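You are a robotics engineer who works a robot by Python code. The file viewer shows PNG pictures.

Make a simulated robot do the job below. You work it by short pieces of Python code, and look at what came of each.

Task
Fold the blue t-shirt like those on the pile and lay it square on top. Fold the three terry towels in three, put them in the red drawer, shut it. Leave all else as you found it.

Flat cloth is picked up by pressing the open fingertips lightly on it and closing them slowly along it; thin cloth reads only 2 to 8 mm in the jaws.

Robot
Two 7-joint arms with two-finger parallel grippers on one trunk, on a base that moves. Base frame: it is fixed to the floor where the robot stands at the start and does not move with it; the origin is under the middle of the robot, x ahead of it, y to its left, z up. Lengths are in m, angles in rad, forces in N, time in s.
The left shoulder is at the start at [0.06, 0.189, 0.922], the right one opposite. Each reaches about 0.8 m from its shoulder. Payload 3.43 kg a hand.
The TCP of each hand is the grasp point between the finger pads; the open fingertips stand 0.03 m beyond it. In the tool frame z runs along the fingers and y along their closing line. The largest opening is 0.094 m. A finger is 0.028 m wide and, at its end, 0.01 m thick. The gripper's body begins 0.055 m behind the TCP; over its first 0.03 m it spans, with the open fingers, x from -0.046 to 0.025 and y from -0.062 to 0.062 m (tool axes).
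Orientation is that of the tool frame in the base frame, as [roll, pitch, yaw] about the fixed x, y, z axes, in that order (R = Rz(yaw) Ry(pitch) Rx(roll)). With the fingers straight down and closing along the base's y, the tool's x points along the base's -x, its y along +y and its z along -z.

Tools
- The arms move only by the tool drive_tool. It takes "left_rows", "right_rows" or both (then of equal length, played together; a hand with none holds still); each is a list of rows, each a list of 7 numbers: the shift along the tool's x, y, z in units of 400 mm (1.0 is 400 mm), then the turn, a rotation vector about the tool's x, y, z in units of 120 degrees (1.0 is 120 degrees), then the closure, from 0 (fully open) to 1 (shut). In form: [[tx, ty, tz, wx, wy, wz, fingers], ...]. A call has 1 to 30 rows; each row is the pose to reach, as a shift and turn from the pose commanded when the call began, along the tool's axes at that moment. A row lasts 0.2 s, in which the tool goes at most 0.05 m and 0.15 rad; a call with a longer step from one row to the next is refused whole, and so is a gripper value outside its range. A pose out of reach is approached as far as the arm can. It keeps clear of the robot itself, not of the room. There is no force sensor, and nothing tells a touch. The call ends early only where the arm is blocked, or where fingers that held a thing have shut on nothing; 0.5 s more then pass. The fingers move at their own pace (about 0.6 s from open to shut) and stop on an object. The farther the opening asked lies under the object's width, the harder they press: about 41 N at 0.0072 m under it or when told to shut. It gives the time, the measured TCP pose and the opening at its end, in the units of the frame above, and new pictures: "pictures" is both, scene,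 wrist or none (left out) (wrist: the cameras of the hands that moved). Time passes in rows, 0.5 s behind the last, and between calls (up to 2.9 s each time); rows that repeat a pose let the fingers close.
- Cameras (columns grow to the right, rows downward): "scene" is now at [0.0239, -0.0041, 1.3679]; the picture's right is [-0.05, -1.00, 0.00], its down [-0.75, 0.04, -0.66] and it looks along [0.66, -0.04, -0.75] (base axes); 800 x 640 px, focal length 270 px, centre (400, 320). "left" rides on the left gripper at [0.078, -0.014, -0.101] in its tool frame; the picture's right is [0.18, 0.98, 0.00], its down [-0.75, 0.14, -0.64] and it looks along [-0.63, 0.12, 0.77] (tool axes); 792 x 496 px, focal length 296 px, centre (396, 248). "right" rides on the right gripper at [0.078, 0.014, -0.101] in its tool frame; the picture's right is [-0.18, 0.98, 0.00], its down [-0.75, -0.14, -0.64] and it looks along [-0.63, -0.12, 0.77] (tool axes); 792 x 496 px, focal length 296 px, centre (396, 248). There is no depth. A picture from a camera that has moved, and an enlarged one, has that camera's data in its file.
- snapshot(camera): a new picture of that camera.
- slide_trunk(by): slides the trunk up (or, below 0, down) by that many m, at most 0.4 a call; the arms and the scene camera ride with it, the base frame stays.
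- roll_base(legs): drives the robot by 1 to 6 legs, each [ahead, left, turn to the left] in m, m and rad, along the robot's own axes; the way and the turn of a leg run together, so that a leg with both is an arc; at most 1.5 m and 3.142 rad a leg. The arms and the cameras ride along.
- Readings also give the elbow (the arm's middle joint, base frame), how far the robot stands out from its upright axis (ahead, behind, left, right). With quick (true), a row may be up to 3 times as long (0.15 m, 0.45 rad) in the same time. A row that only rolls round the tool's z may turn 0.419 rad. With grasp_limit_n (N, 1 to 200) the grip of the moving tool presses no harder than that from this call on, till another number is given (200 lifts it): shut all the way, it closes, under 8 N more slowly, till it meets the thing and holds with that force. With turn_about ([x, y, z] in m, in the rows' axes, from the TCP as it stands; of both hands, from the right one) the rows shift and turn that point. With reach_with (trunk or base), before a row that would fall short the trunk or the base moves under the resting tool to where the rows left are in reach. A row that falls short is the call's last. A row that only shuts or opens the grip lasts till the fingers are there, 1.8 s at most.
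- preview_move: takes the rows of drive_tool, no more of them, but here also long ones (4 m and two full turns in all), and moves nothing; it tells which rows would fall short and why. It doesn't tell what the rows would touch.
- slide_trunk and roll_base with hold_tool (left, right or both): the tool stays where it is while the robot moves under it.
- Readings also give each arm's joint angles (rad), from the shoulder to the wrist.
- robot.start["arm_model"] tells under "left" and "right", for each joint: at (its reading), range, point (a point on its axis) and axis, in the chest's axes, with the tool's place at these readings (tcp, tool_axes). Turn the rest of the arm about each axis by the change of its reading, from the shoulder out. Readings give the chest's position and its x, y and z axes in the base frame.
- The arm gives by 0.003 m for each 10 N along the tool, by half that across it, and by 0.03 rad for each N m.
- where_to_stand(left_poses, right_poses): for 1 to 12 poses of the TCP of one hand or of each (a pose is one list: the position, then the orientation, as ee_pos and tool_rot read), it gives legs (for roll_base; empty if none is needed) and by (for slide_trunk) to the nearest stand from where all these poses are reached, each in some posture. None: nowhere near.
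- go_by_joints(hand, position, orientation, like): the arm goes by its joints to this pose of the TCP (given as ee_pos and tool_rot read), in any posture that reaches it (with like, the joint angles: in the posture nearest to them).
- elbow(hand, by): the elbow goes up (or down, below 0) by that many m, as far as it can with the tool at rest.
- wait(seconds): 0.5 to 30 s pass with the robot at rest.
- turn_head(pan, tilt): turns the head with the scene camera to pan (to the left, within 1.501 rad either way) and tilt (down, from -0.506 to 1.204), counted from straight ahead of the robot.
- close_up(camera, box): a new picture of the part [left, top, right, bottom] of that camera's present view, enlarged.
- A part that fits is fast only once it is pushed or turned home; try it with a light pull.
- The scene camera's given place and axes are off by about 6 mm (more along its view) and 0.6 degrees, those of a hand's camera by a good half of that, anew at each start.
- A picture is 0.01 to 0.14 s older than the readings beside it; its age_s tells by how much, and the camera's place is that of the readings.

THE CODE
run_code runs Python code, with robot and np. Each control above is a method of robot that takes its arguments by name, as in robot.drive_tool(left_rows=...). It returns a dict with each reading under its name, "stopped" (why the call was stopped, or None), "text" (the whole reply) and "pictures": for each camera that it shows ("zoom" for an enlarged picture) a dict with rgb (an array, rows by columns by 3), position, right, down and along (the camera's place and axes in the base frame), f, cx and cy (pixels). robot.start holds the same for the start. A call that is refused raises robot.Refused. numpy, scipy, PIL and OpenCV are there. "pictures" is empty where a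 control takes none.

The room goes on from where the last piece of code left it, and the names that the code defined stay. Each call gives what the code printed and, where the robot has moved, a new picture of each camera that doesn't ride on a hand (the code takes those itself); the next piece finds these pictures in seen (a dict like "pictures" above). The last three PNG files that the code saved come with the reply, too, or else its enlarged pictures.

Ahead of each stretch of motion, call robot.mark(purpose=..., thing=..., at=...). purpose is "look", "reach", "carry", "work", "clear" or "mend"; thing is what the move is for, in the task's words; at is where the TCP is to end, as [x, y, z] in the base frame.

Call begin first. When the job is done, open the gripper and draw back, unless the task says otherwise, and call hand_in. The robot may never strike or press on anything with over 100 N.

Request:
begin()

```text
The code runs in /workdir/runs/start0.
time: 0.0
left_ee_pos: [0.5105, 0.2133, 0.8168]
left_tool_rot: [-3.138, -0.009, 3.14]
left_width: 0.0939
left_joint angles: [0.054, 0.506, 0.251, 1.435, 0.002, 0.958, -0.059]
left_elbow: [0.271, 0.1998, 1.1522]
right_ee_pos: [0.3278, -0.1171, 0.8648]
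right_tool_rot: [3.14, -0.004, -3.137]
right_width: 0.0939
right_joint angles: [-0.262, -0.065, 0.26, 2.124, 0.003, 0.824, 0.253]
right_elbow: [0.113, -0.1748, 1.229]
trunk travel left (down, up): [-0.494, 0.496]
robot x, y, heading: [-0.0006, -0.0019, -0.002]
stands out: [0.56, 0.23, 0.28, 0.27]
chest position: [0.0013, 0.0002, 0.9213]
chest axes: [[1.0, 0.0, -0.0014], [0.0, 1.0, -0.0002], [0.0014, 0.0002, 1.0]]
head pan, tilt: [-0.054, 0.848]
at 0 s; pictures: scene
```

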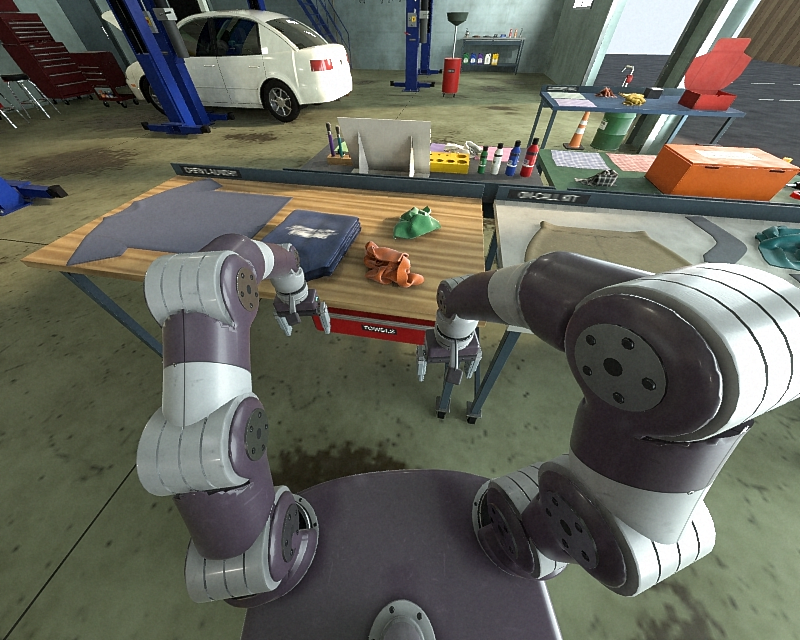

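```python
print(robot.start.keys())
print(robot.start['arm_model'])
from PIL import Image
import os
def save(p,name):
    Image.fromarray(np.asarray(p['rgb']).astype(np.uint8)).save(name)
r=robot.close_up(camera='scene',box=[0,140,320,340]); save(r['pictures']['zoom'],'a.png')
r=robot.close_up(camera='scene',box=[240,170,520,370]); save(r['pictures']['zoom'],'b.png')
r=robot.close_up(camera='scene',box=[480,120,800,340]); save(r['pictures']['zoom'],'c.png')
print({k:v for k,v in r['pictures']['zoom'].items() if k!='rgb'}, r['pictures']['zoom']['rgb'].shape)
print({k:v for k,v in robot.start['pictures']['scene'].items() if k!='rgb'})
```

```text
dict_keys(['stopped', 'text', 'time', 'left_ee_pos', 'left_tool_rot', 'left_width', 'left_joint angles', 'left_elbow', 'right_ee_pos', 'right_tool_rot', 'right_width', 'right_joint angles', 'right_elbow', 'trunk travel left (down, up)', 'robot x, y, heading', 'stands out', 'chest position', 'chest axes', 'head pan, tilt', 'pictures', 'arm_model'])
{'left': {'at': [0.0548, 0.50667, 0.25133, 1.43396, 0.00262, 0.95766, -0.05847], 'range': [[-2.25147, 2.25147], [-0.31416, 2.70526], [-0.45379, 1.65806], [0.03491, 2.56563], [-2.86234, 2.86234], [-2.00713, 0.95993], [-3.00197, 3.00197]], 'point': [[0.0589, 0.1886, -0.0995], [0.0587, 0.1886, 0.0005], [0.1355, 0.1928, 0.1394], [0.2695, 0.2002, 0.2311], [0.3599, 0.2051, 0.2091], [0.5094, 0.2133, 0.1022], [0.509, 0.2132, 0.0322]], 'axis': [[-0.0014, -0.0002, 1.0], [-0.0548, 0.9985, 0.0001], [-0.0548, 0.9985, 0.0001], [-0.0548, 0.9985, 0.0001], [-0.8128, -0.0447, 0.5808], [-0.0563, 0.9984, -0.0019], [0.0064, 0.0023, 1.0]], 'slides': [False, False, False, False, False, False, False], 'tcp': [0.5081, 0.2129, -0.1028], 'tool_axes': [[-1.0, 0.0022, 0.0064], [0.0022, 1.0, -0.0023], [-0.0064, -0.0023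, -1.0]]}, 'right': {'at': [-0.2611, -0.0651, 0.26093, 2.12337, 0.00279, 0.82449, 0.2536], 'range': [[-2.25147, 2.25147], [-0.31416, 2.70526], [-0.45379, 1.65806], [0.03491, 2.56563], [-2.86234, 2.86234], [-2.00713, 0.95993], [-3.00197, 3.00197]], 'point': [[0.0589, -0.189, -0.0996], [0.0587, -0.189, 0.0004], [0.0485, -0.1917, 0.1589], [0.111, -0.175, 0.3079], [0.1951, -0.1525, 0.2746], [0.3255, -0.1177, 0.1496], [0.3254, -0.1176, 0.0796]], 'axis': [[0.0014, 0.0002, -1.0], [-0.2582, 0.9661, -0.0001], [-0.2582, 0.9661, -0.0001], [-0.2582, 0.9661, -0.0001], [0.7089, 0.1894, -0.6795], [-0.2564, 0.9666, 0.0019], [-0.0012, 0.0016, -1.0]], 'slides': [False, False, False, False, False, False, False], 'tcp': [0.3253, -0.1174, -0.0554], 'tool_axes': [[-1.0, -0.0057, 0.0012], [-0.0057, 1.0, 0.0016], [-0.0012, 0.0016, -1.0]]}}
{'position': array([ 0.0239, -0.0041,  1.3679]), 'right': array([-5.400e-02, -9.985e-01,  3.000e-04]), 'down': array([-0.7495,  0.0404, -0.6608]), 'along': array([ 0.6598, -0.0359, -0.7505]), 'f': 674.2, 'cx': -200.0, 'cy': 545.0, 'age_s': 0.021} (640, 800, 3)
{'position': array([ 0.0239, -0.0041,  1.3679]), 'right': array([-5.400e-02, -9.985e-01,  3.000e-04]), 'down': array([-0.7495,  0.0404, -0.6608]), 'along': array([ 0.6598, -0.0359, -0.7505]), 'f': 269.7, 'cx': 400.0, 'cy': 320.0, 'age_s': 0.021}
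at 0 s; pictures: a.png, b.png, c.png
```

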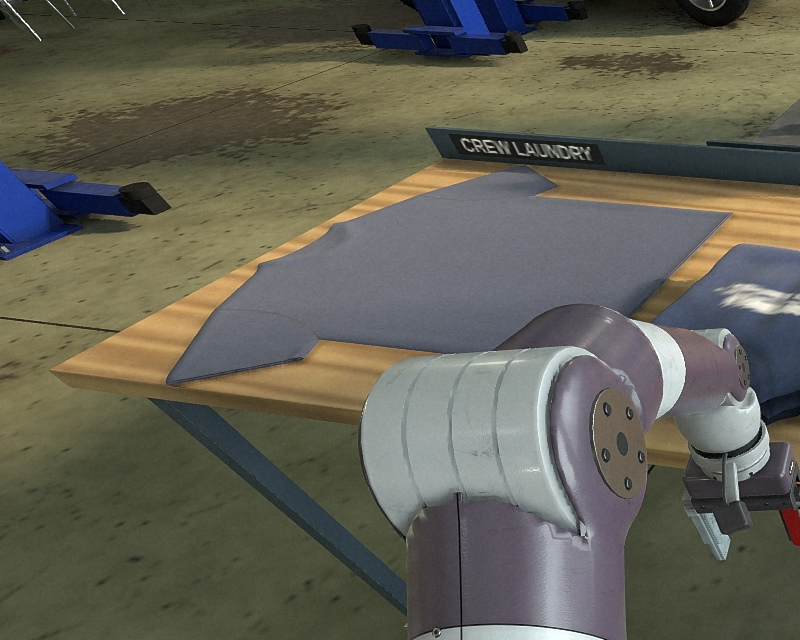

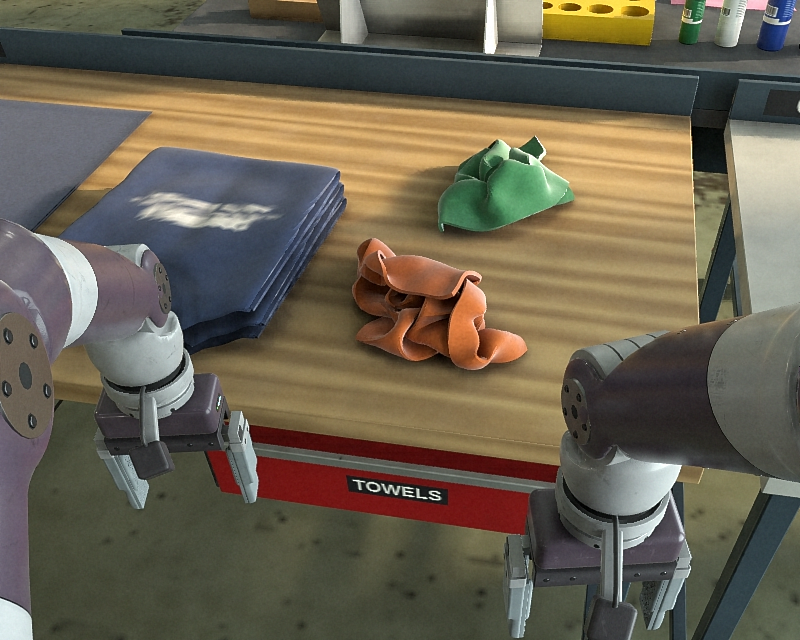

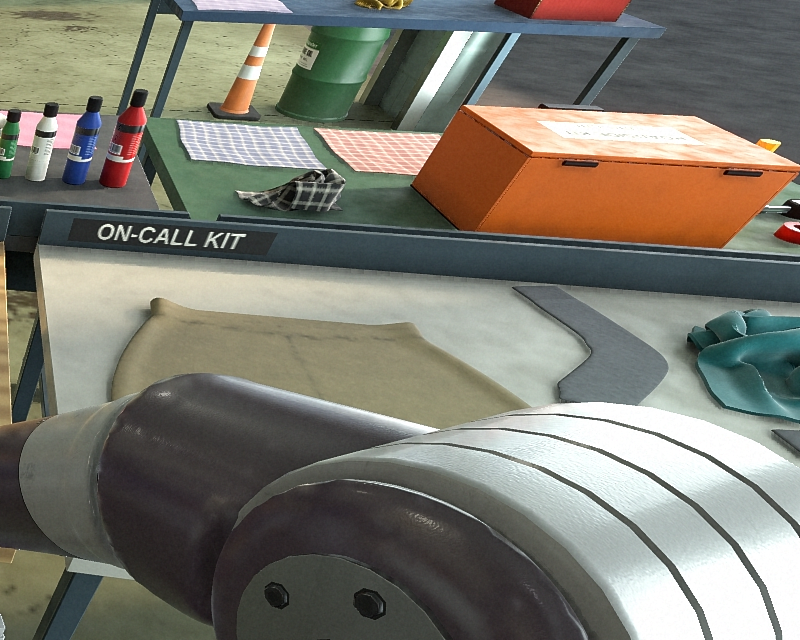

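```python
r=robot.close_up(camera='scene',box=[345,190,465,300]); save(r['pictures']['zoom'],'a.png')
r=robot.close_up(camera='scene',box=[680,190,800,290]); save(r['pictures']['zoom'],'b.png')
r=robot.close_up(camera='scene',box=[530,70,690,200]); save(r['pictures']['zoom'],'c.png')
```

```text
at 0 s; pictures: a.png, b.png, c.png
```

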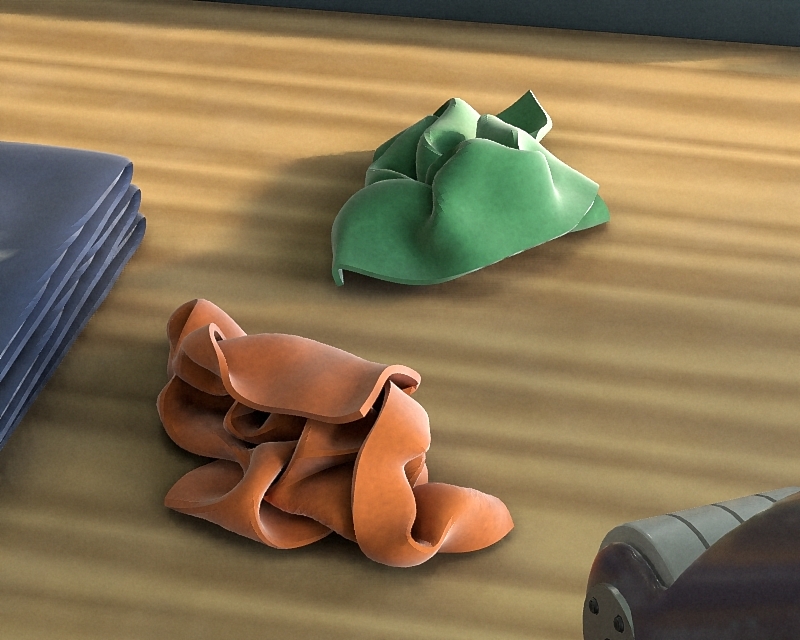

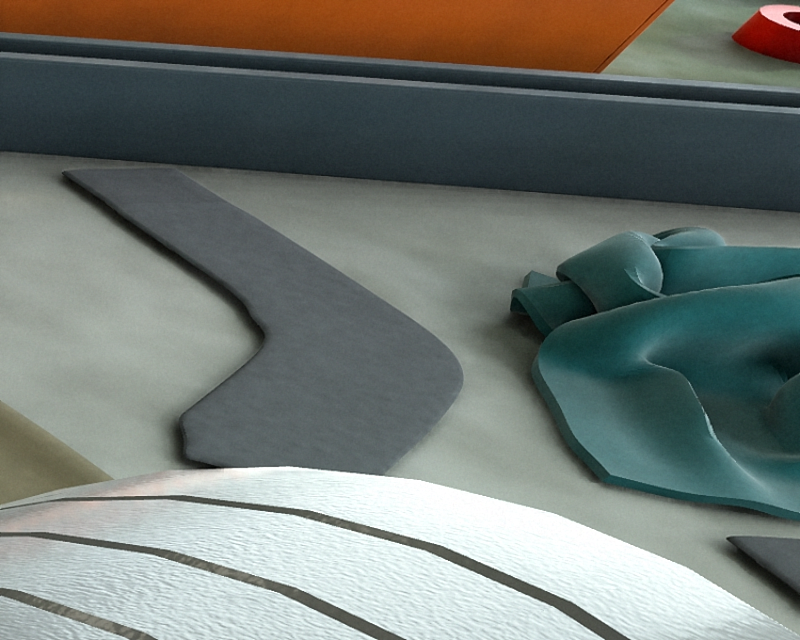

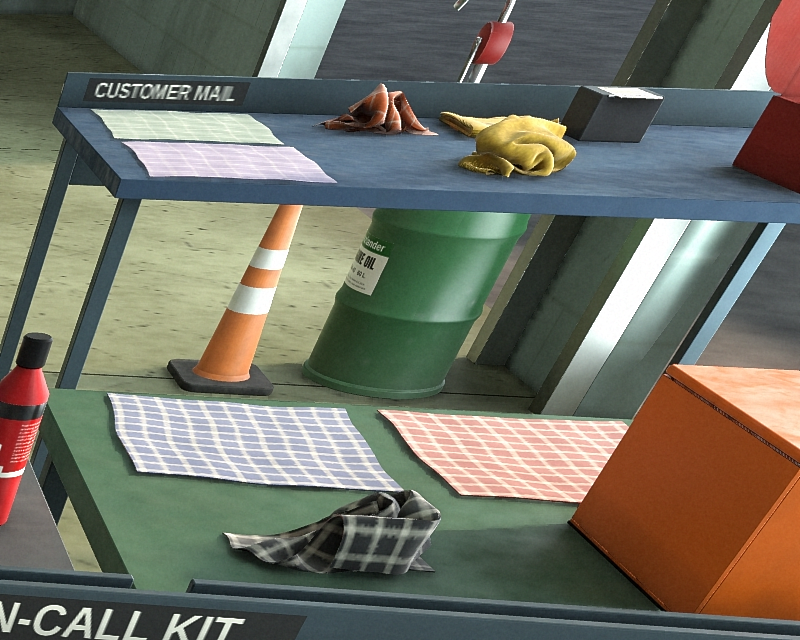

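```python
r=robot.snapshot(camera='left'); save(r['pictures']['left'],'a.png'); L0=r['pictures']['left']
r=robot.snapshot(camera='right'); save(r['pictures']['right'],'b.png'); R0=r['pictures']['right']
r=robot.close_up(camera='scene',box=[250,190,380,300]); save(r['pictures']['zoom'],'c.png')
```

```text
at 0 s; pictures: a.png, b.png, c.png
```

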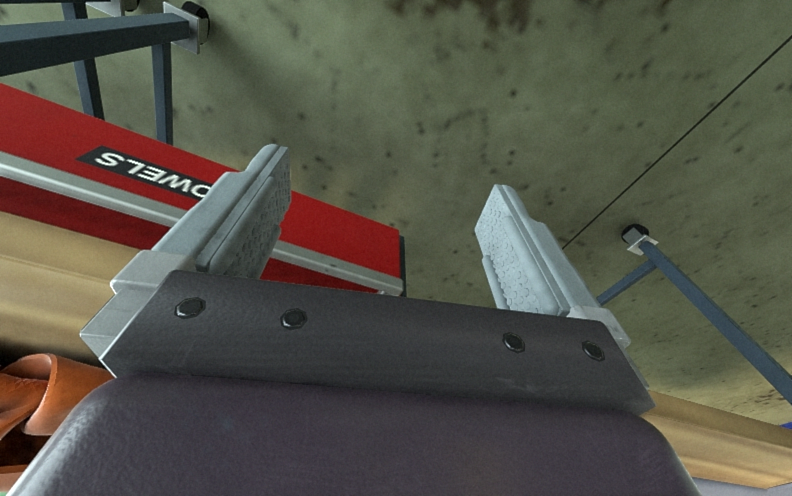

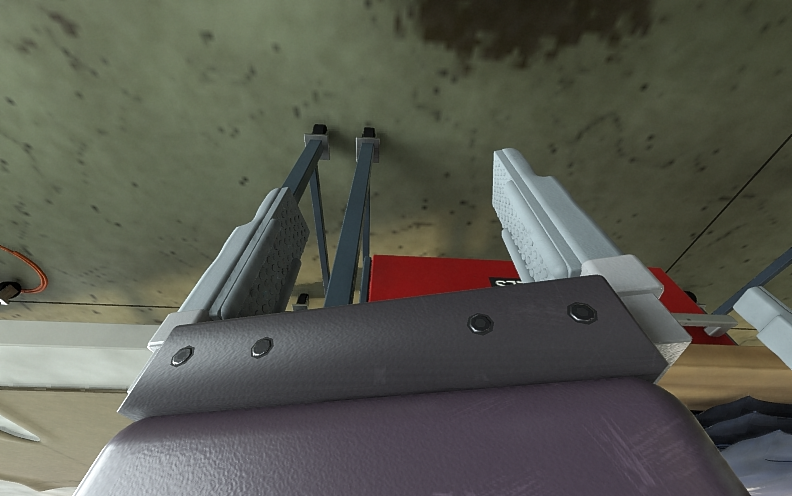

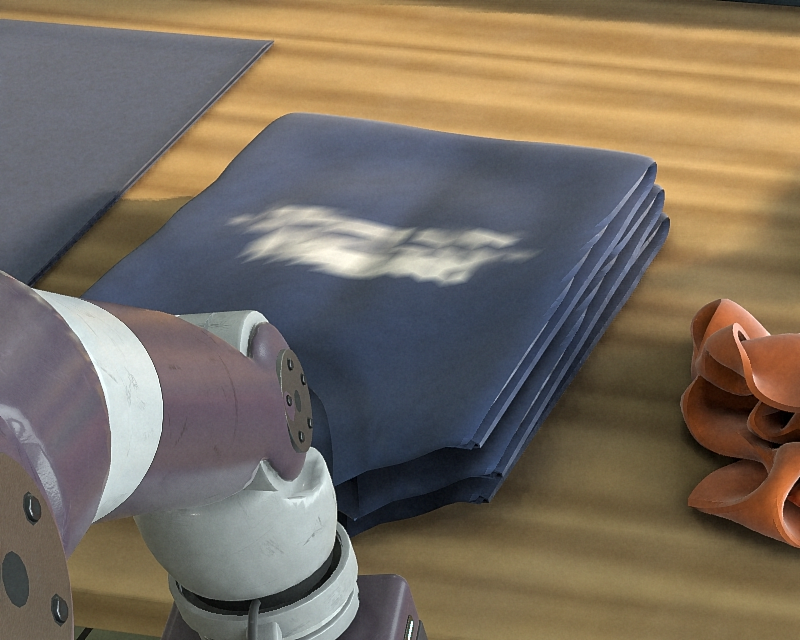

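```python
import cv2, pickle
from scipy.spatial.transform import Rotation as Rot
PICS={}
def keep(name,p):
    PICS[name]=p; return p
def zoom(box,name=None,cam='scene',fn=None):
    p=robot.close_up(camera=cam,box=[int(b) for b in box])['pictures']['zoom']
    if name: PICS[name]=p
    if fn: save(p,fn)
    return p
def ray(p,u,v):
    d=np.array(p['along'])+(u-p['cx'])/p['f']*np.array(p['right'])+(v-p['cy'])/p['f']*np.array(p['down'])
    return np.array(p['position']),d/np.linalg.norm(d)
def onz(p,u,v,z):
    o,d=ray(p,u,v); return o+d*(z-o[2])/d[2]
def proj(p,X):
    X=np.array(X,float)-np.array(p['position'])
    M=np.linalg.inv(np.array([p['right'],p['down'],p['along']]).T)
    c=X@M.T
    return np.stack([p['cx']+p['f']*c[...,0]/c[...,2],p['cy']+p['f']*c[...,1]/c[...,2]],-1)
def tri(*obs):
    A=np.zeros((3,3));b=np.zeros(3);rs=[]
    for p,u,v in obs:
        o,d=ray(p,u,v);M=np.eye(3)-np.outer(d,d);A+=M;b+=M@o;rs.append((o,M))
    X=np.linalg.solve(A,b)
    return X,[round(float(np.linalg.norm(M@(X-o))),4) for o,M in rs]
np.set_printoptions(precision=4,suppress=True,linewidth=160)
keep('s0',robot.start['pictures']['scene'])
zoom([0,140,320,340],'s0a');zoom([240,170,520,370],'s0b');zoom([250,190,380,300],'s0p');zoom([345,190,465,300],'s0t')
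robot.mark(purpose='look',thing='table with t-shirt and towels',at=[0.51,0.213,1.067])
r=robot.slide_trunk(by=0.25); print(r['text'])
keep('s1',robot.snapshot(camera='scene')['pictures']['scene'])
zoom([0,200,320,400],'s1a',fn='a.png');zoom([240,220,520,420],'s1b',fn='b.png')
```

```text
time: 3.6
left_ee_pos: [0.5106, 0.2136, 1.066]
left_tool_rot: [-3.138, -0.011, 3.14]
left_width: 0.0939
left_joint angles: [0.056, 0.506, 0.251, 1.433, 0.003, 0.96, -0.059]
left_elbow: [0.2712, 0.2011, 1.401]
right_ee_pos: [0.3278, -0.1167, 1.1144]
right_tool_rot: [-3.141, -0.006, -3.137]
right_width: 0.0939
right_joint angles: [-0.262, -0.059, 0.25, 2.129, 0.003, 0.826, 0.255]
right_elbow: [0.1129, -0.1749, 1.4787]
trunk travel left (down, up): [-0.744, 0.246]
robot x, y, heading: [-0.0006, -0.0019, -0.002]
stands out: [0.56, 0.23, 0.28, 0.27]
chest position: [0.0018, 0.0003, 1.1705]
chest axes: [[1.0, 0.0, -0.0014], [0.0, 1.0, -0.0003], [0.0014, 0.0003, 1.0]]
head pan, tilt: [-0.054, 0.848]
at 4 s; pictures: scene, a.png, b.png
```

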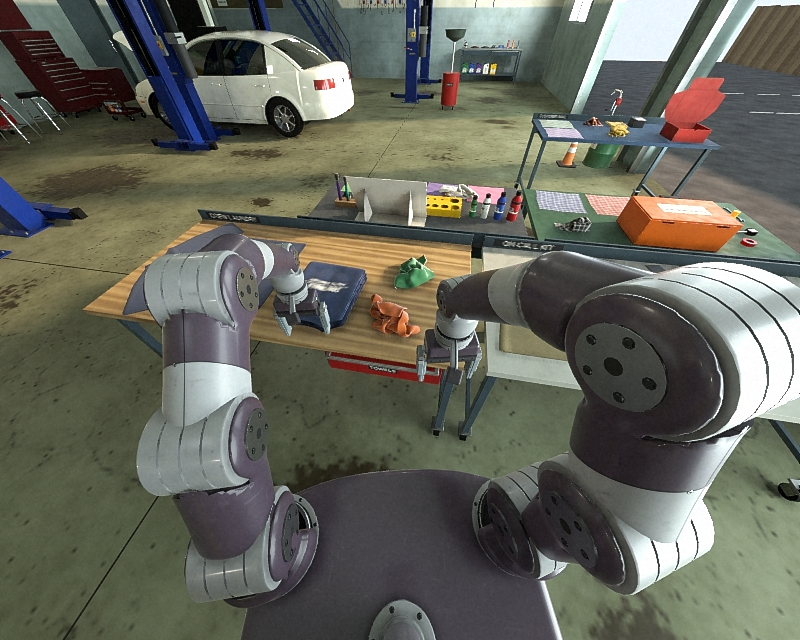

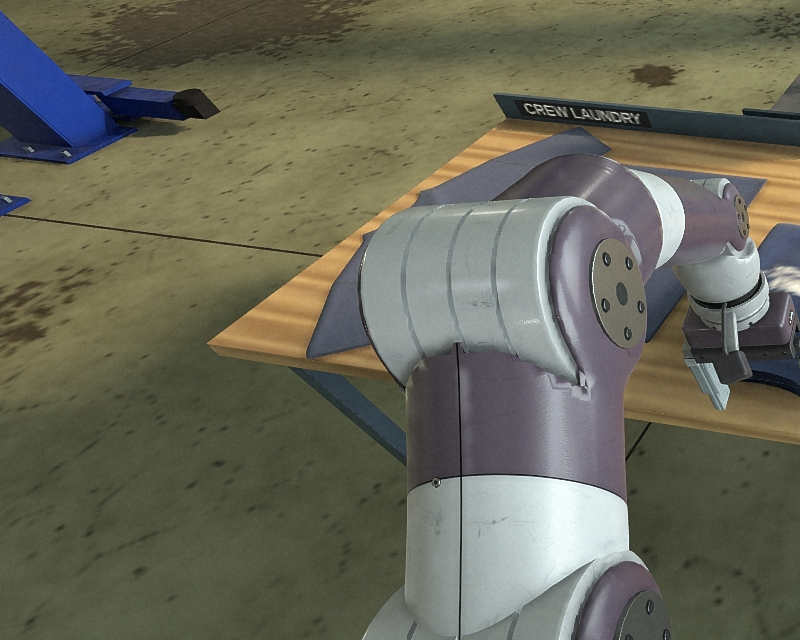

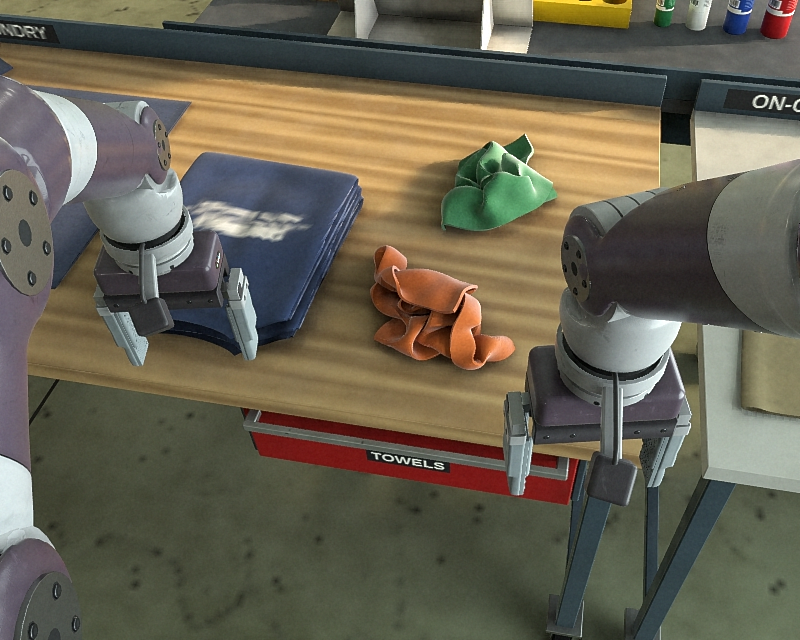

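```python
P=PICS
print('front-left corner',tri((P['s0a'],51,370),(P['s1a'],208,343)))
print('sleeve near tip',tri((P['s0a'],167,384),(P['s1a'],307,357)))
print('sleeve far tip',tri((P['s0a'],527,166),(P['s1a'],580,127)))
print('back left',tri((P['s0a'],443,159),(P['s1a'],506,119)))
print('hem far',tri((P['s0b'],151,112),(P['s1b'],191,102)))
print('back right',tri((P['s0b'],691,116),(P['s1b'],660,107)))
print('rail top',tri((P['s0b'],698,77),(P['s1b'],666,76)))
print('pile far right',tri((P['s0b'],340,170),(P['s1b'],358,177)))
print('green tip',tri((P['s0b'],536,137),(P['s1b'],526,134)))
print('green low',tri((P['s0b'],441,231),(P['s1b'],444,230)))
print('orange r',tri((P['s0b'],527,350),(P['s1b'],514,347)))
print('label TL',tri((P['s0b'],347,476),(P['s1b'],367,450)))
print('label BR',tri((P['s0b'],447,506),(P['s1b'],450,474)))
print('drawer BL',tri((P['s0b'],222,491),(P['s1b'],260,455)))
for nm,pt in dict(fl=(51,370),sl=(167,384),sl2=(303,358),ap=(319,339),sh=(218,308),c1=(259,264),c2=(335,224),fs=(527,166),fs2=(557,186),fa=(530,196),hem=(732,212),bl=(443,159)).items():
    print(nm,onz(P['s0a'],*pt,0.78))
```

```text
front-left corner (array([0.8757, 1.2797, 0.7981]), [0.0002, 0.0002])
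sleeve near tip (array([0.8347, 1.0949, 0.7974]), [0.0, 0.0])
sleeve far tip (array([1.5697, 0.91  , 0.7956]), [0.0023, 0.0023])
back left (array([1.6161, 1.1021, 0.7962]), [0.001, 0.001])
hem far (array([1.3137, 0.4272, 0.8007]), [0.0005, 0.0005])
back right (array([ 1.2454, -0.4484,  0.8039]), [0.0004, 0.0004])
rail top (array([ 1.2628, -0.4522,  0.8575]), [0.0001, 0.0001])
pile far right (array([1.0014, 0.099 , 0.8556]), [0.0, 0.0])
green tip (array([ 1.1476, -0.1846,  0.8229]), [0.0009, 0.0009])
green low (array([ 0.9227, -0.0321,  0.8086]), [0.0004, 0.0004])
orange r (array([ 0.6907, -0.1191,  0.798 ]), [0.0004, 0.0004])
label TL (array([0.599 , 0.0898, 0.6989]), [0.0005, 0.0005])
label BR (array([ 0.5722, -0.0232,  0.6699]), [0.0009, 0.0009])
drawer BL (array([0.6434, 0.2542, 0.6282]), [0.0003, 0.0003])
fl [0.9025 1.3204 0.78  ]
sl [0.8594 1.1284 0.78  ]
sl2 [0.9134 0.9757 0.78  ]
ap [0.9626 0.982  0.78  ]
sh [1.0611 1.1971 0.78  ]
c1 [1.2043 1.2262 0.78  ]
c2 [1.3538 1.1843 0.78  ]
fs [1.6128 0.9328 0.78  ]
fs2 [1.5051 0.8294 0.78  ]
fa [1.4594 0.8656 0.78  ]
hem [1.365  0.4447 0.78  ]
bl [1.6616 1.1325 0.78  ]
at 4 s; pictures: none, as the robot has not moved
```

```python
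robot.mark(purpose='look',thing='third terry towel',at=[0.328,-0.117,1.114])
r=robot.turn_head(pan=-0.9,tilt=0.6); keep('s2',r['pictures']['scene'])
zoom([250,170,550,410],'s2a',fn='a.png')
```

```text
at 5 s; pictures: scene, a.png
```

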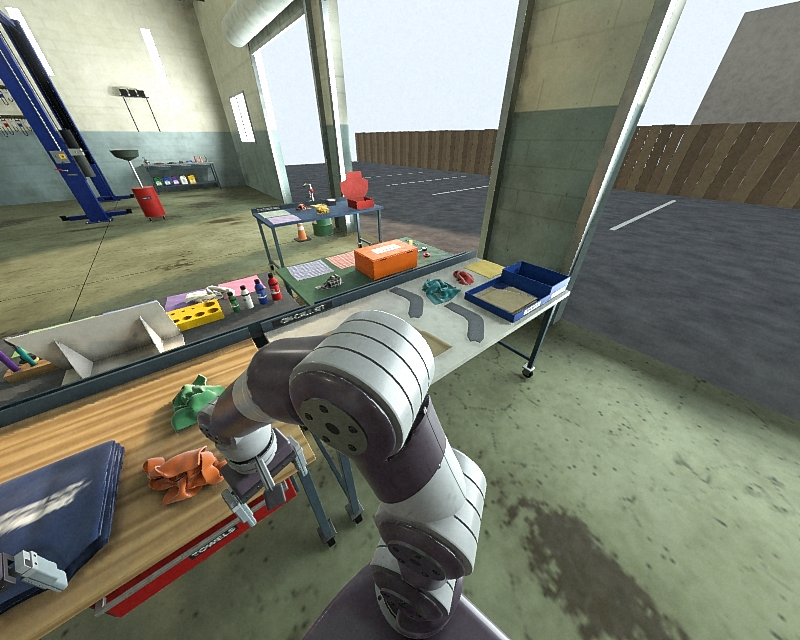

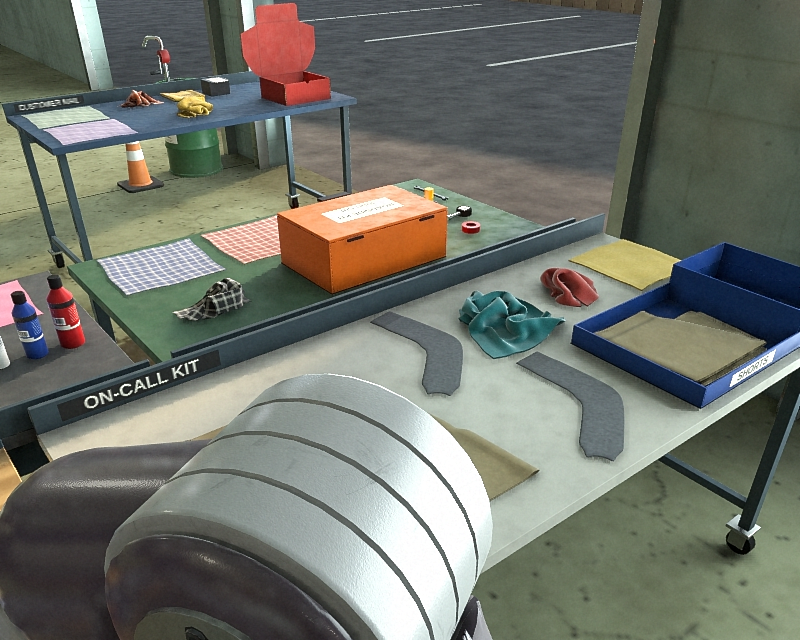

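```python
zoom([410,240,530,320],'s2b',fn='a.png');zoom([130,365,260,510],'s2c',fn='b.png');zoom([270,180,380,240],'s2d',fn='c.png')
```

```text
at 5 s; pictures: a.png, b.png, c.png
```

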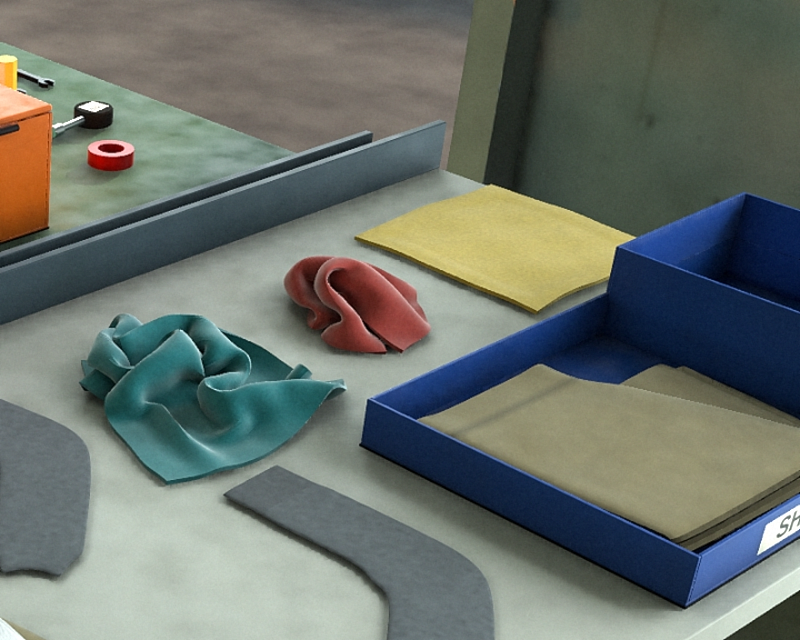

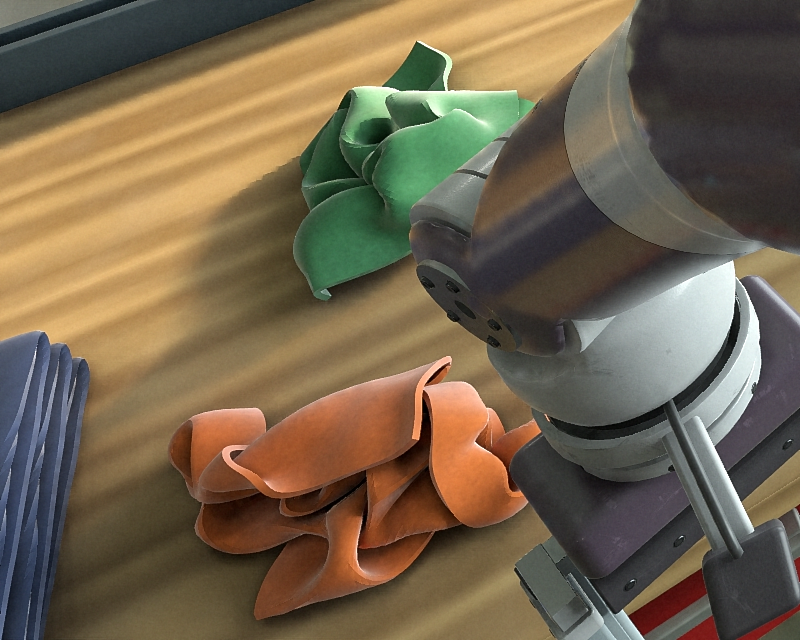

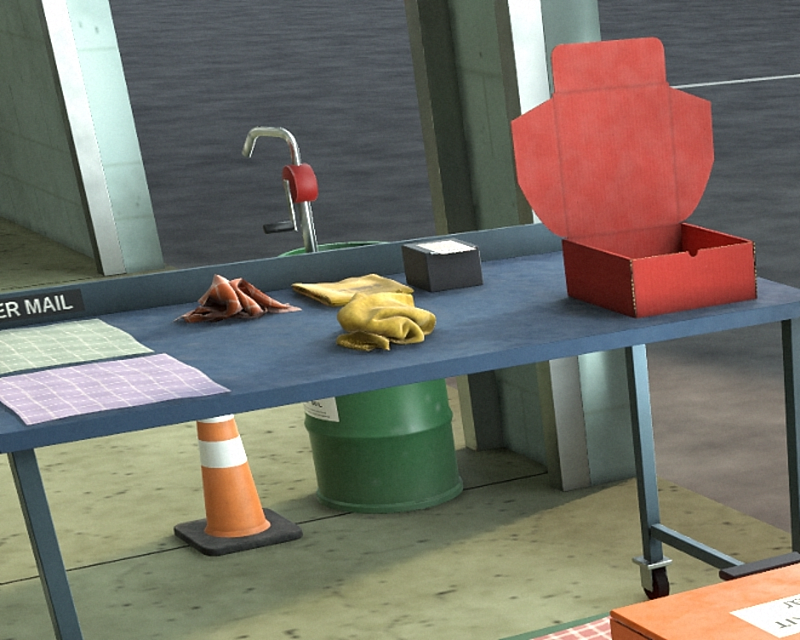

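```python
r=robot.turn_head(pan=0.75,tilt=0.75); keep('s3',r['pictures']['scene'])
zoom([250,170,650,490],'s3a',fn='a.png')
```

```text
at 7 s; pictures: scene, a.png
```

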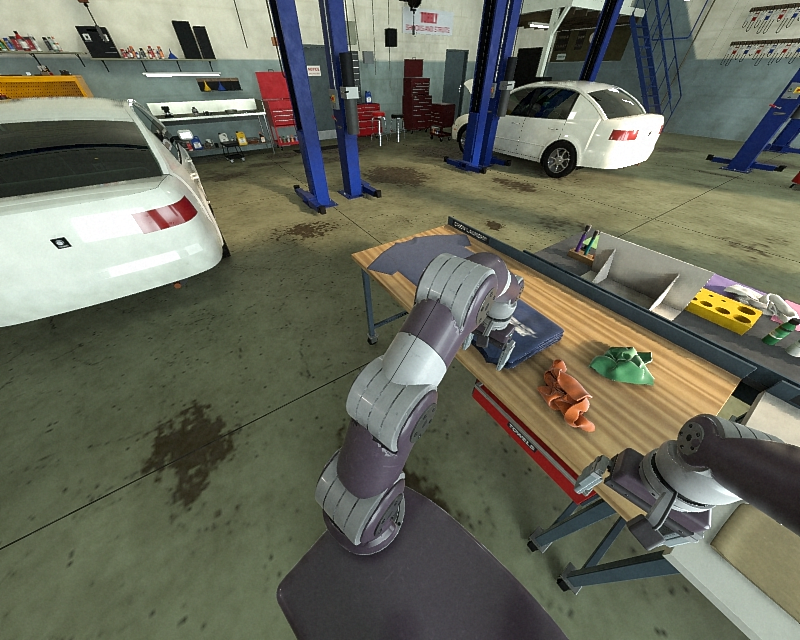

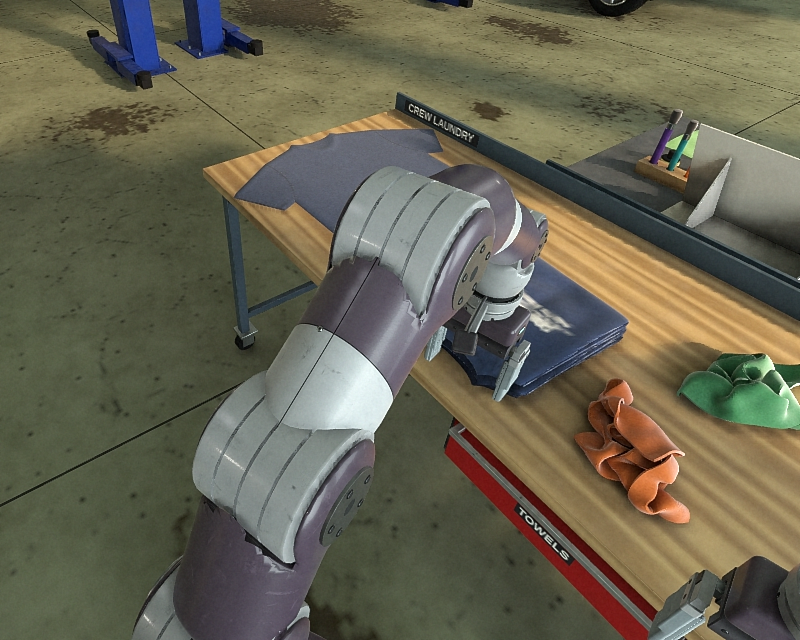

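```python
TH=-0.2355; O=np.array([0.505,-0.270]); U=np.array([np.cos(TH),np.sin(TH)]); V=np.array([-np.sin(TH),np.cos(TH)]); ZT=0.797
def W(u,v,h=0.0):
    xy=O+u*U+v*V; return np.array([xy[0],xy[1],ZT+h])
def T(X):
    X=np.array(X); d=X[:2]-O; return np.array([d@U,d@V,X[2]-ZT])
def top(p,u0,u1,v0,v1,h=0.0,s=1000,fn=None,grid=0.05,marks=()):
    # picture: right = -v, up = +u
    nw=int((v1-v0)*s); nh=int((u1-u0)*s)
    vv=v1-(np.arange(nw)+0.5)/s; uu=u1-(np.arange(nh)+0.5)/s
    UU,VV=np.meshgrid(uu,vv,indexing='ij')
    X=np.stack([O[0]+UU*U[0]+VV*V[0],O[1]+UU*U[1]+VV*V[1],np.full_like(UU,ZT+h)],-1)
    px=proj(p,X).astype(np.float32)
    im=cv2.remap(np.asarray(p['rgb']).astype(np.uint8),px[...,0]-0.5,px[...,1]-0.5,cv2.INTER_CUBIC)
    raw=im.copy()
    if grid:
        ov=im.copy()
        for k in range(int(np.ceil(u0/grid)),int(np.floor(u1/grid))+1):
            y=int((u1-k*grid)*s); cv2.line(ov,(0,y),(nw,y),(255,255,255),1)
        for k in range(int(np.ceil(v0/grid)),int(np.floor(v1/grid))+1):
            x=int((v1-k*grid)*s); cv2.line(ov,(x,0),(x,nh),(255,255,255),1)
        im=cv2.addWeighted(ov,0.25,im,0.75,0)
        for k in range(int(np.ceil(u0/grid)),int(np.floor(u1/grid))+1):
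            y=int((u1-k*grid)*s); cv2.putText(im,'%.2f'%(k*grid),(2,y-2),0,0.38,(255,255,0),1)
        for k in range(int(np.ceil(v0/grid)),int(np.floor(v1/grid))+1):
            x=int((v1-k*grid)*s); cv2.putText(im,'%.2f'%(k*grid),(x-14,12),0,0.38,(0,255,255),1)
    for m in marks:
        cv2.circle(im,(int((v1-m[1])*s),int((u1-m[0])*s)),4,(255,0,0),1)
    if fn: Image.fromarray(im).save(fn)
    return raw
top(P['s0a'],-0.05,0.82,0.6,1.65,fn='a.png');top(P['s1b'],-0.1,0.82,-0.1,0.95,fn='b.png');top(P['s1b'],0,0.55,0.35,0.9,h=0.055,s=1400,fn='c.png');
```

```text
at 7 s; pictures: a.png, b.png, c.png
```

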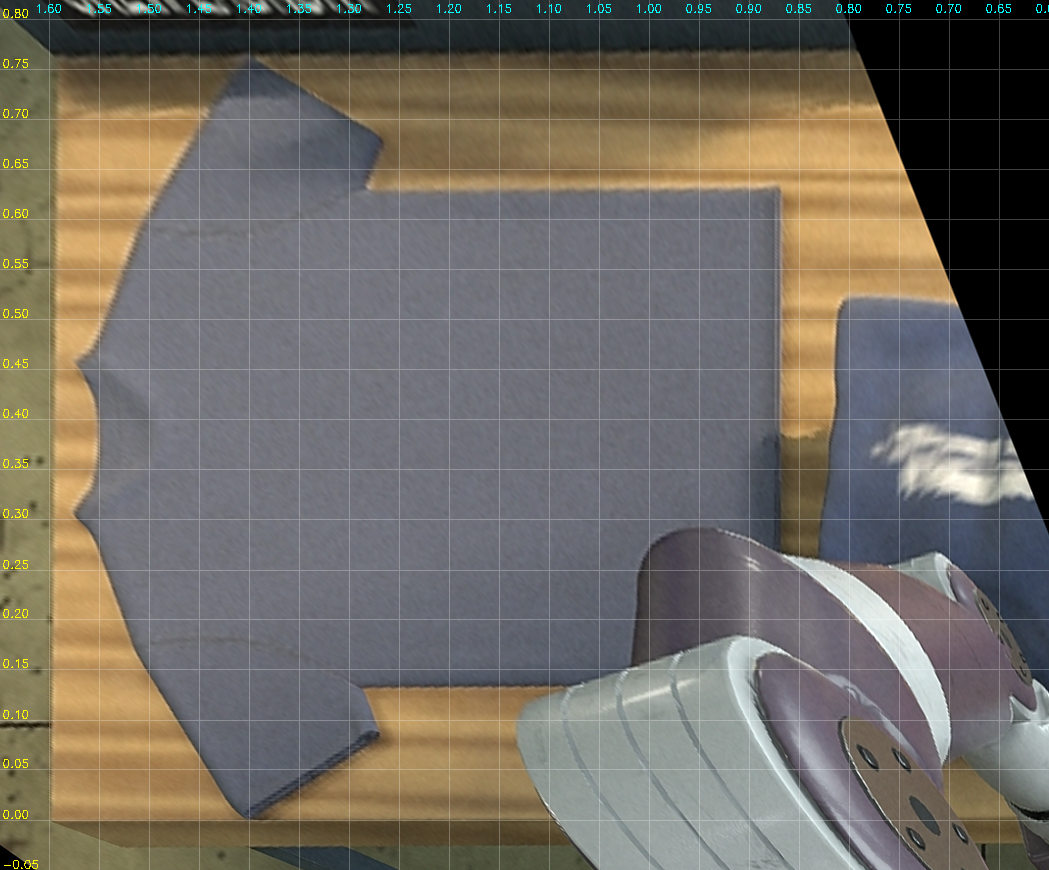

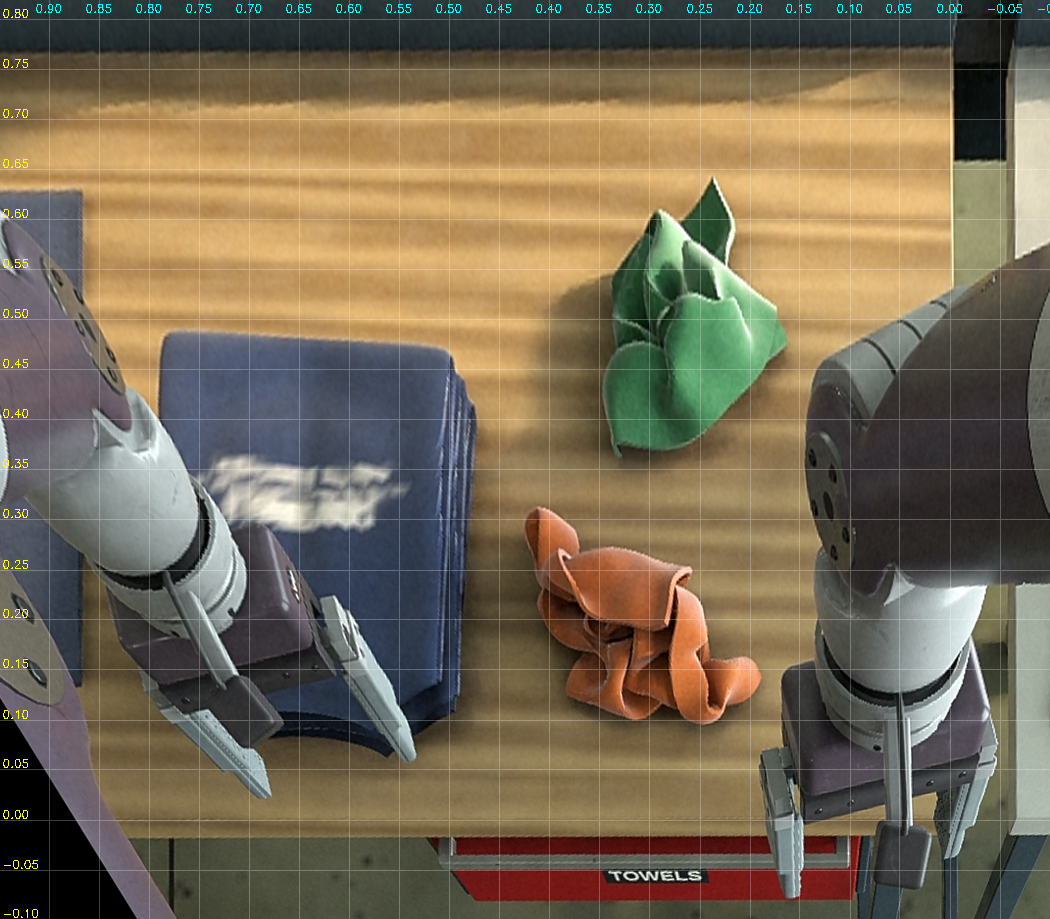

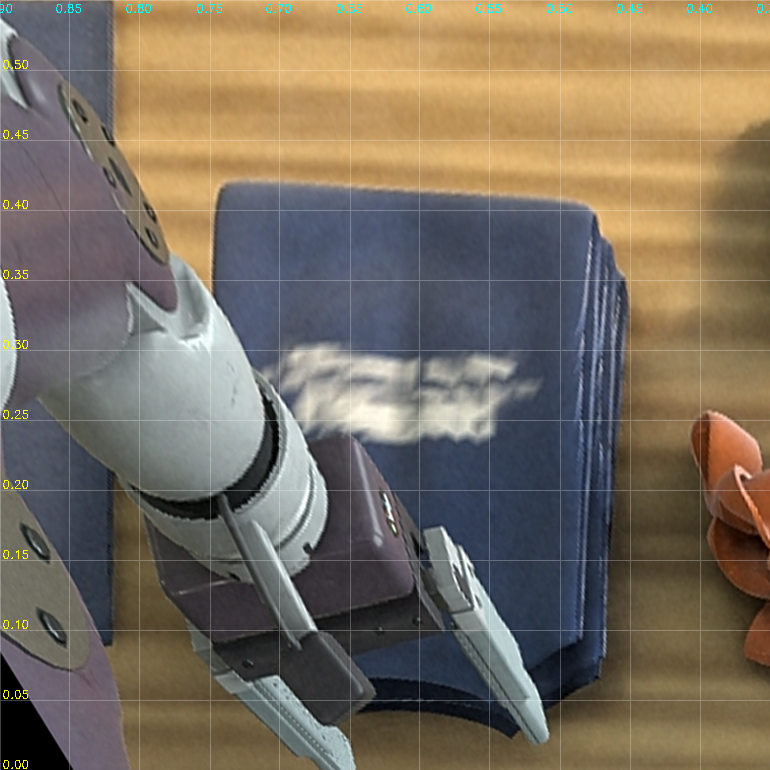

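```python
AM=robot.start['arm_model']
from scipy.optimize import least_squares
def fk(hand,q,full=False):
    m=AM[hand]; R=np.eye(3); t=np.zeros(3); pts=[]
    for i in range(7):
        p=np.array(m['point'][i]); a=np.array(m['axis'][i]); a=a/np.linalg.norm(a)
        Ri=Rot.from_rotvec(a*(q[i]-m['at'][i])).as_matrix()
        pts.append(R@p+t)
        t=t+R@(p-Ri@p); R=R@Ri
    X=R@np.array(m['tcp'])+t; RR=R@np.array(m['tool_axes']).T
    return (X,RR,np.array(pts)) if full else (X,RR)
def ik(hand,X,R,q0=None):
    m=AM[hand]; lo,hi=np.array(m['range']).T; lo=lo+0.01; hi=hi-0.005
    q0=np.clip(np.array(m['at'] if q0 is None else q0),lo+1e-4,hi-1e-4)
    def f(q):
        x,r=fk(hand,q); return np.r_[(x-X),0.2*Rot.from_matrix(r@R.T).as_rotvec(),0.0005*(q-q0)]
    s=least_squares(f,q0,bounds=(lo,hi)); e=f(s.x)
    return s.x,np.linalg.norm(e[:3]),np.linalg.norm(e[3:6])/0.2
DOWN=np.diag([-1.,1,-1])
def Rz(a): return Rot.from_euler('z',a).as_matrix()
def Ry(a): return Rot.from_euler('y',a).as_matrix()
def Rx(a): return Rot.from_euler('x',a).as_matrix()
def rpy(R): return Rot.from_matrix(R).as_euler('xyz')
for tilt in [0,15,30,45,60]:
    R=Ry(-np.radians(tilt))@DOWN
    out=[]
    for dz in [-0.45,-0.35,-0.25,-0.15]:
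        ok=[x for x in np.arange(0.15,0.9,0.025) if max(ik('left',np.array([x,0.189,dz]),R)[1:]*np.array([1,0.1]))<0.002]
        out.append((dz,round(min(ok),3),round(max(ok),3)) if ok else (dz,None))
    print(tilt,out)
RT=Rz(TH)
for u in [0.3,0.45,0.6,0.7]:
    R=RT@Ry(-np.radians(20))@DOWN
    r=robot.where_to_stand(left_poses=[list(W(u,1.38,0.03))+list(rpy(R))],right_poses=[list(W(u,0.92,0.03))+list(rpy(R))])
    print(u,r['text'])
```

```text
0 [(-0.45, np.float64(0.15), np.float64(0.6)), (-0.35, np.float64(0.15), np.float64(0.625)), (-0.25, np.float64(0.15), np.float64(0.6)), (-0.15, np.float64(0.225), np.float64(0.575))]
15 [(-0.45, np.float64(0.15), np.float64(0.65)), (-0.35, np.float64(0.15), np.float64(0.675)), (-0.25, np.float64(0.15), np.float64(0.7)), (-0.15, np.float64(0.275), np.float64(0.675))]
30 [(-0.45, np.float64(0.15), np.float64(0.675)), (-0.35, np.float64(0.15), np.float64(0.725)), (-0.25, np.float64(0.15), np.float64(0.75)), (-0.15, np.float64(0.3), np.float64(0.75))]
45 [(-0.45, np.float64(0.15), np.float64(0.7)), (-0.35, np.float64(0.15), np.float64(0.75)), (-0.25, np.float64(0.15), np.float64(0.775)), (-0.15, np.float64(0.325), np.float64(0.8))]
60 [(-0.45, np.float64(0.15), np.float64(0.7)), (-0.35, np.float64(0.225), np.float64(0.775)), (-0.25, np.float64(0.225), np.float64(0.8)), (-0.15, np.float64(0.275), np.float64(0.825))]
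0.3 legs: [[0.675, 0.525, 0.0]]
by: 0.0
0.45 legs: [[0.75, 0.6, 0.0]]
by: 0.0
0.6 legs: [[0.825, 0.675, 0.0], [0.0, 0.0, -0.262]]
by: 0.0
0.7 legs: [[0.825, 0.675, 0.0], [0.0, 0.0, -0.262]]
by: -0.1
at 7 s; pictures: scene
```

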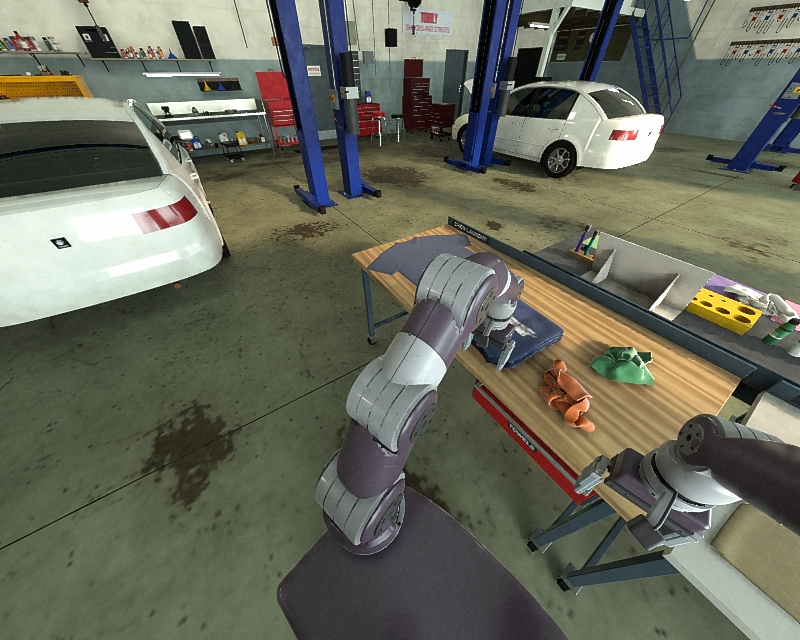

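```python
from scipy.interpolate import PchipInterpolator
ST={'r':r if 'left_ee_pos' in r else None}
CMD={}; GR={'left':0.0,'right':0.0}
def meas(h,r=None):
    r=r or ST['r']; return np.array(r[h+'_ee_pos'],float),Rot.from_euler('xyz',r[h+'_tool_rot']).as_matrix()
def sync(r,hands=('left','right')):
    ST['r']=r
    for h in hands: CMD[h]=meas(h,r)
def base():
    return np.array(ST['r']['robot x, y, heading'],float)
def B(x,y,z):
    b=base(); return np.r_[b[:2]+Rz(b[2])[:2,:2]@np.array([x,y]),z]
def g_of(w): return float(np.clip(1-w/0.094,0,1))
def plan(wp,vmax=0.04,wmax=0.125):
    """wp: {hand:[(X,R,g[,n]),...]} equal lengths; None keeps the previous value"""
    hands=list(wp); K=len(wp[hands[0]]); seq={}; ns=np.ones(K)
    fixed=[None]*K
    for h in hands:
        X,R=CMD[h]; g=GR[h]; s=[(X,R,g)]
        for k,w in enumerate(wp[h]):
            X2=X if w[0] is None else np.array(w[0],float); R2=R if w[1] is None else w[1]; g2=g if w[2] is None else w[2]
            if len(w)>3 and w[3]: fixed[k]=max(fixed[k] or 0,w[3])
            ns[k]=max(ns[k],np.linalg.norm(X2-X)/vmax,Rot.from_matrix(R2@R.T).magnitude()/wmax)
            X,R,g=X2,R2,g2; s.append((X,R,g))
        seq[h]=s
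    ns=np.array([max(fixed[k] or 0,int(np.ceil(ns[k]-1e-6))) for k in range(K)])
    for it in range(40):
        t=np.r_[0,np.cumsum(ns)]; tt=np.arange(0,t[-1]+1); out={}; bad=set()
        for h in hands:
            s=seq[h]; Xs=np.array([a[0] for a in s])
            if K>1: Xi=PchipInterpolator(t,Xs)(tt)
            else: Xi=np.array([np.interp(tt,t,Xs[:,i]) for i in range(3)]).T
            Ri=[];
            for x in tt:
                k=min(np.searchsorted(t,x,side='right')-1,K-1); f=(x-t[k])/ns[k]
                Ri.append(Rot.from_rotvec(f*Rot.from_matrix(s[k+1][1]@s[k][1].T).as_rotvec()).as_matrix()@s[k][1])
            gi=np.interp(tt,t,[a[2] for a in s])
            for j in range(1,len(tt)):
                if np.linalg.norm(Xi[j]-Xi[j-1])>0.0485: bad.add(int(np.searchsorted(t,j,side='left')-1))
            out[h]=[(Xi[j],Ri[j],gi[j]) for j in range(1,len(tt))]
        if not bad: break
        for k in bad: ns[k]+=1
    return out
def rows_of(h,path):
    X0,R0=CMD[h]
    return [[float(a) for a in np.r_[R0.T@(X-X0)/0.4,Rot.from_matrix(R0.T@R).as_rotvec()/np.radians(120),np.clip(g,0,1)]] for X,R,g in path]
def status(r=None):
    r=r or ST['r']
    for h in ('left','right'):
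        X,R=meas(h,r); print(h,'T',T(X),'err',np.round((X-CMD[h][0])*1000,1),'rot err %.3f'%Rot.from_matrix(R@CMD[h][1].T).magnitude(),'w',r[h+'_width'],'q',r[h+'_joint angles'])
    b=base(); print('t',r['time'],'base T',T(np.r_[b[:2],ZT])[:2],'hd',round(b[2]-TH,3),'chest z',r['chest position'][2],'stop',r['stopped'])
def run(paths,**kw):
    n=len(next(iter(paths.values()))); i=0
    while i<n:
        m=n-i if n-i<=30 else int(np.ceil((n-i)/np.ceil((n-i)/30)))
        args={h+'_rows':rows_of(h,p[i:i+m]) for h,p in paths.items()}
        r=robot.drive_tool(**args,**kw); ST['r']=r
        for h,p in paths.items(): CMD[h]=p[i+m-1][:2]; GR[h]=float(p[i+m-1][2])
        if r['stopped']:
            print('STOPPED',r['text']); sync(r,list(paths)); break
        i+=m
    status(); return r
def go(left=None,right=None,vmax=0.04,wmax=0.125,**kw):
    wp={h:w for h,w in (('left',left),('right',right)) if w}
    return run(plan(wp,vmax,wmax),**kw)
def prev(left=None,right=None,vmax=0.04,wmax=0.125):
    wp={h:w for h,w in (('left',left),('right',right)) if w}
    paths=plan(wp,vmax,wmax); n=len(next(iter(paths.values())))
    idx=np.unique(np.round(np.linspace(0,n-1,min(n,30))).astype(int))
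    r=robot.preview_move(**{h+'_rows':rows_of(h,[p[i] for i in idx]) for h,p in paths.items()})
    print(n,'rows;',r['text'])
def snap(cam,name=None,fn=None):
    p=robot.snapshot(camera=cam)['pictures'][cam]
    if name: PICS[name]=p
    if fn: save(p,fn)
    return p
r=robot.snapshot(camera='scene'); print(r.keys())
if 'left_ee_pos' not in r: r=robot.wait(seconds=0.5)
sync(r); status()
RL=Rz(base()[2]-np.pi/2)@DOWN; RR=Rz(base()[2]+np.pi/2)@DOWN
prev(left=[(B(0.36,0.27,0.98),RL,g_of(0.05))],right=[(B(0.36,-0.27,0.98),RR,g_of(0.05))])
```

```text
dict_keys(['stopped', 'text', 'taken', 'pictures'])
left T [-0.1073  0.4715  0.2695] err [0. 0. 0.] rot err 0.000 w 0.0939 q [0.056, 0.506, 0.251, 1.433, 0.003, 0.962, -0.059]
right T [-0.2079  0.1077  0.3179] err [0. 0. 0.] rot err 0.000 w 0.0939 q [-0.262, -0.059, 0.248, 2.128, 0.003, 0.827, 0.253]
t 7.8 base T [-0.5542  0.1427] hd 0.233 chest z 1.1705 stop None
13 rows; every row is in reach
at 8 s; pictures: scene
```

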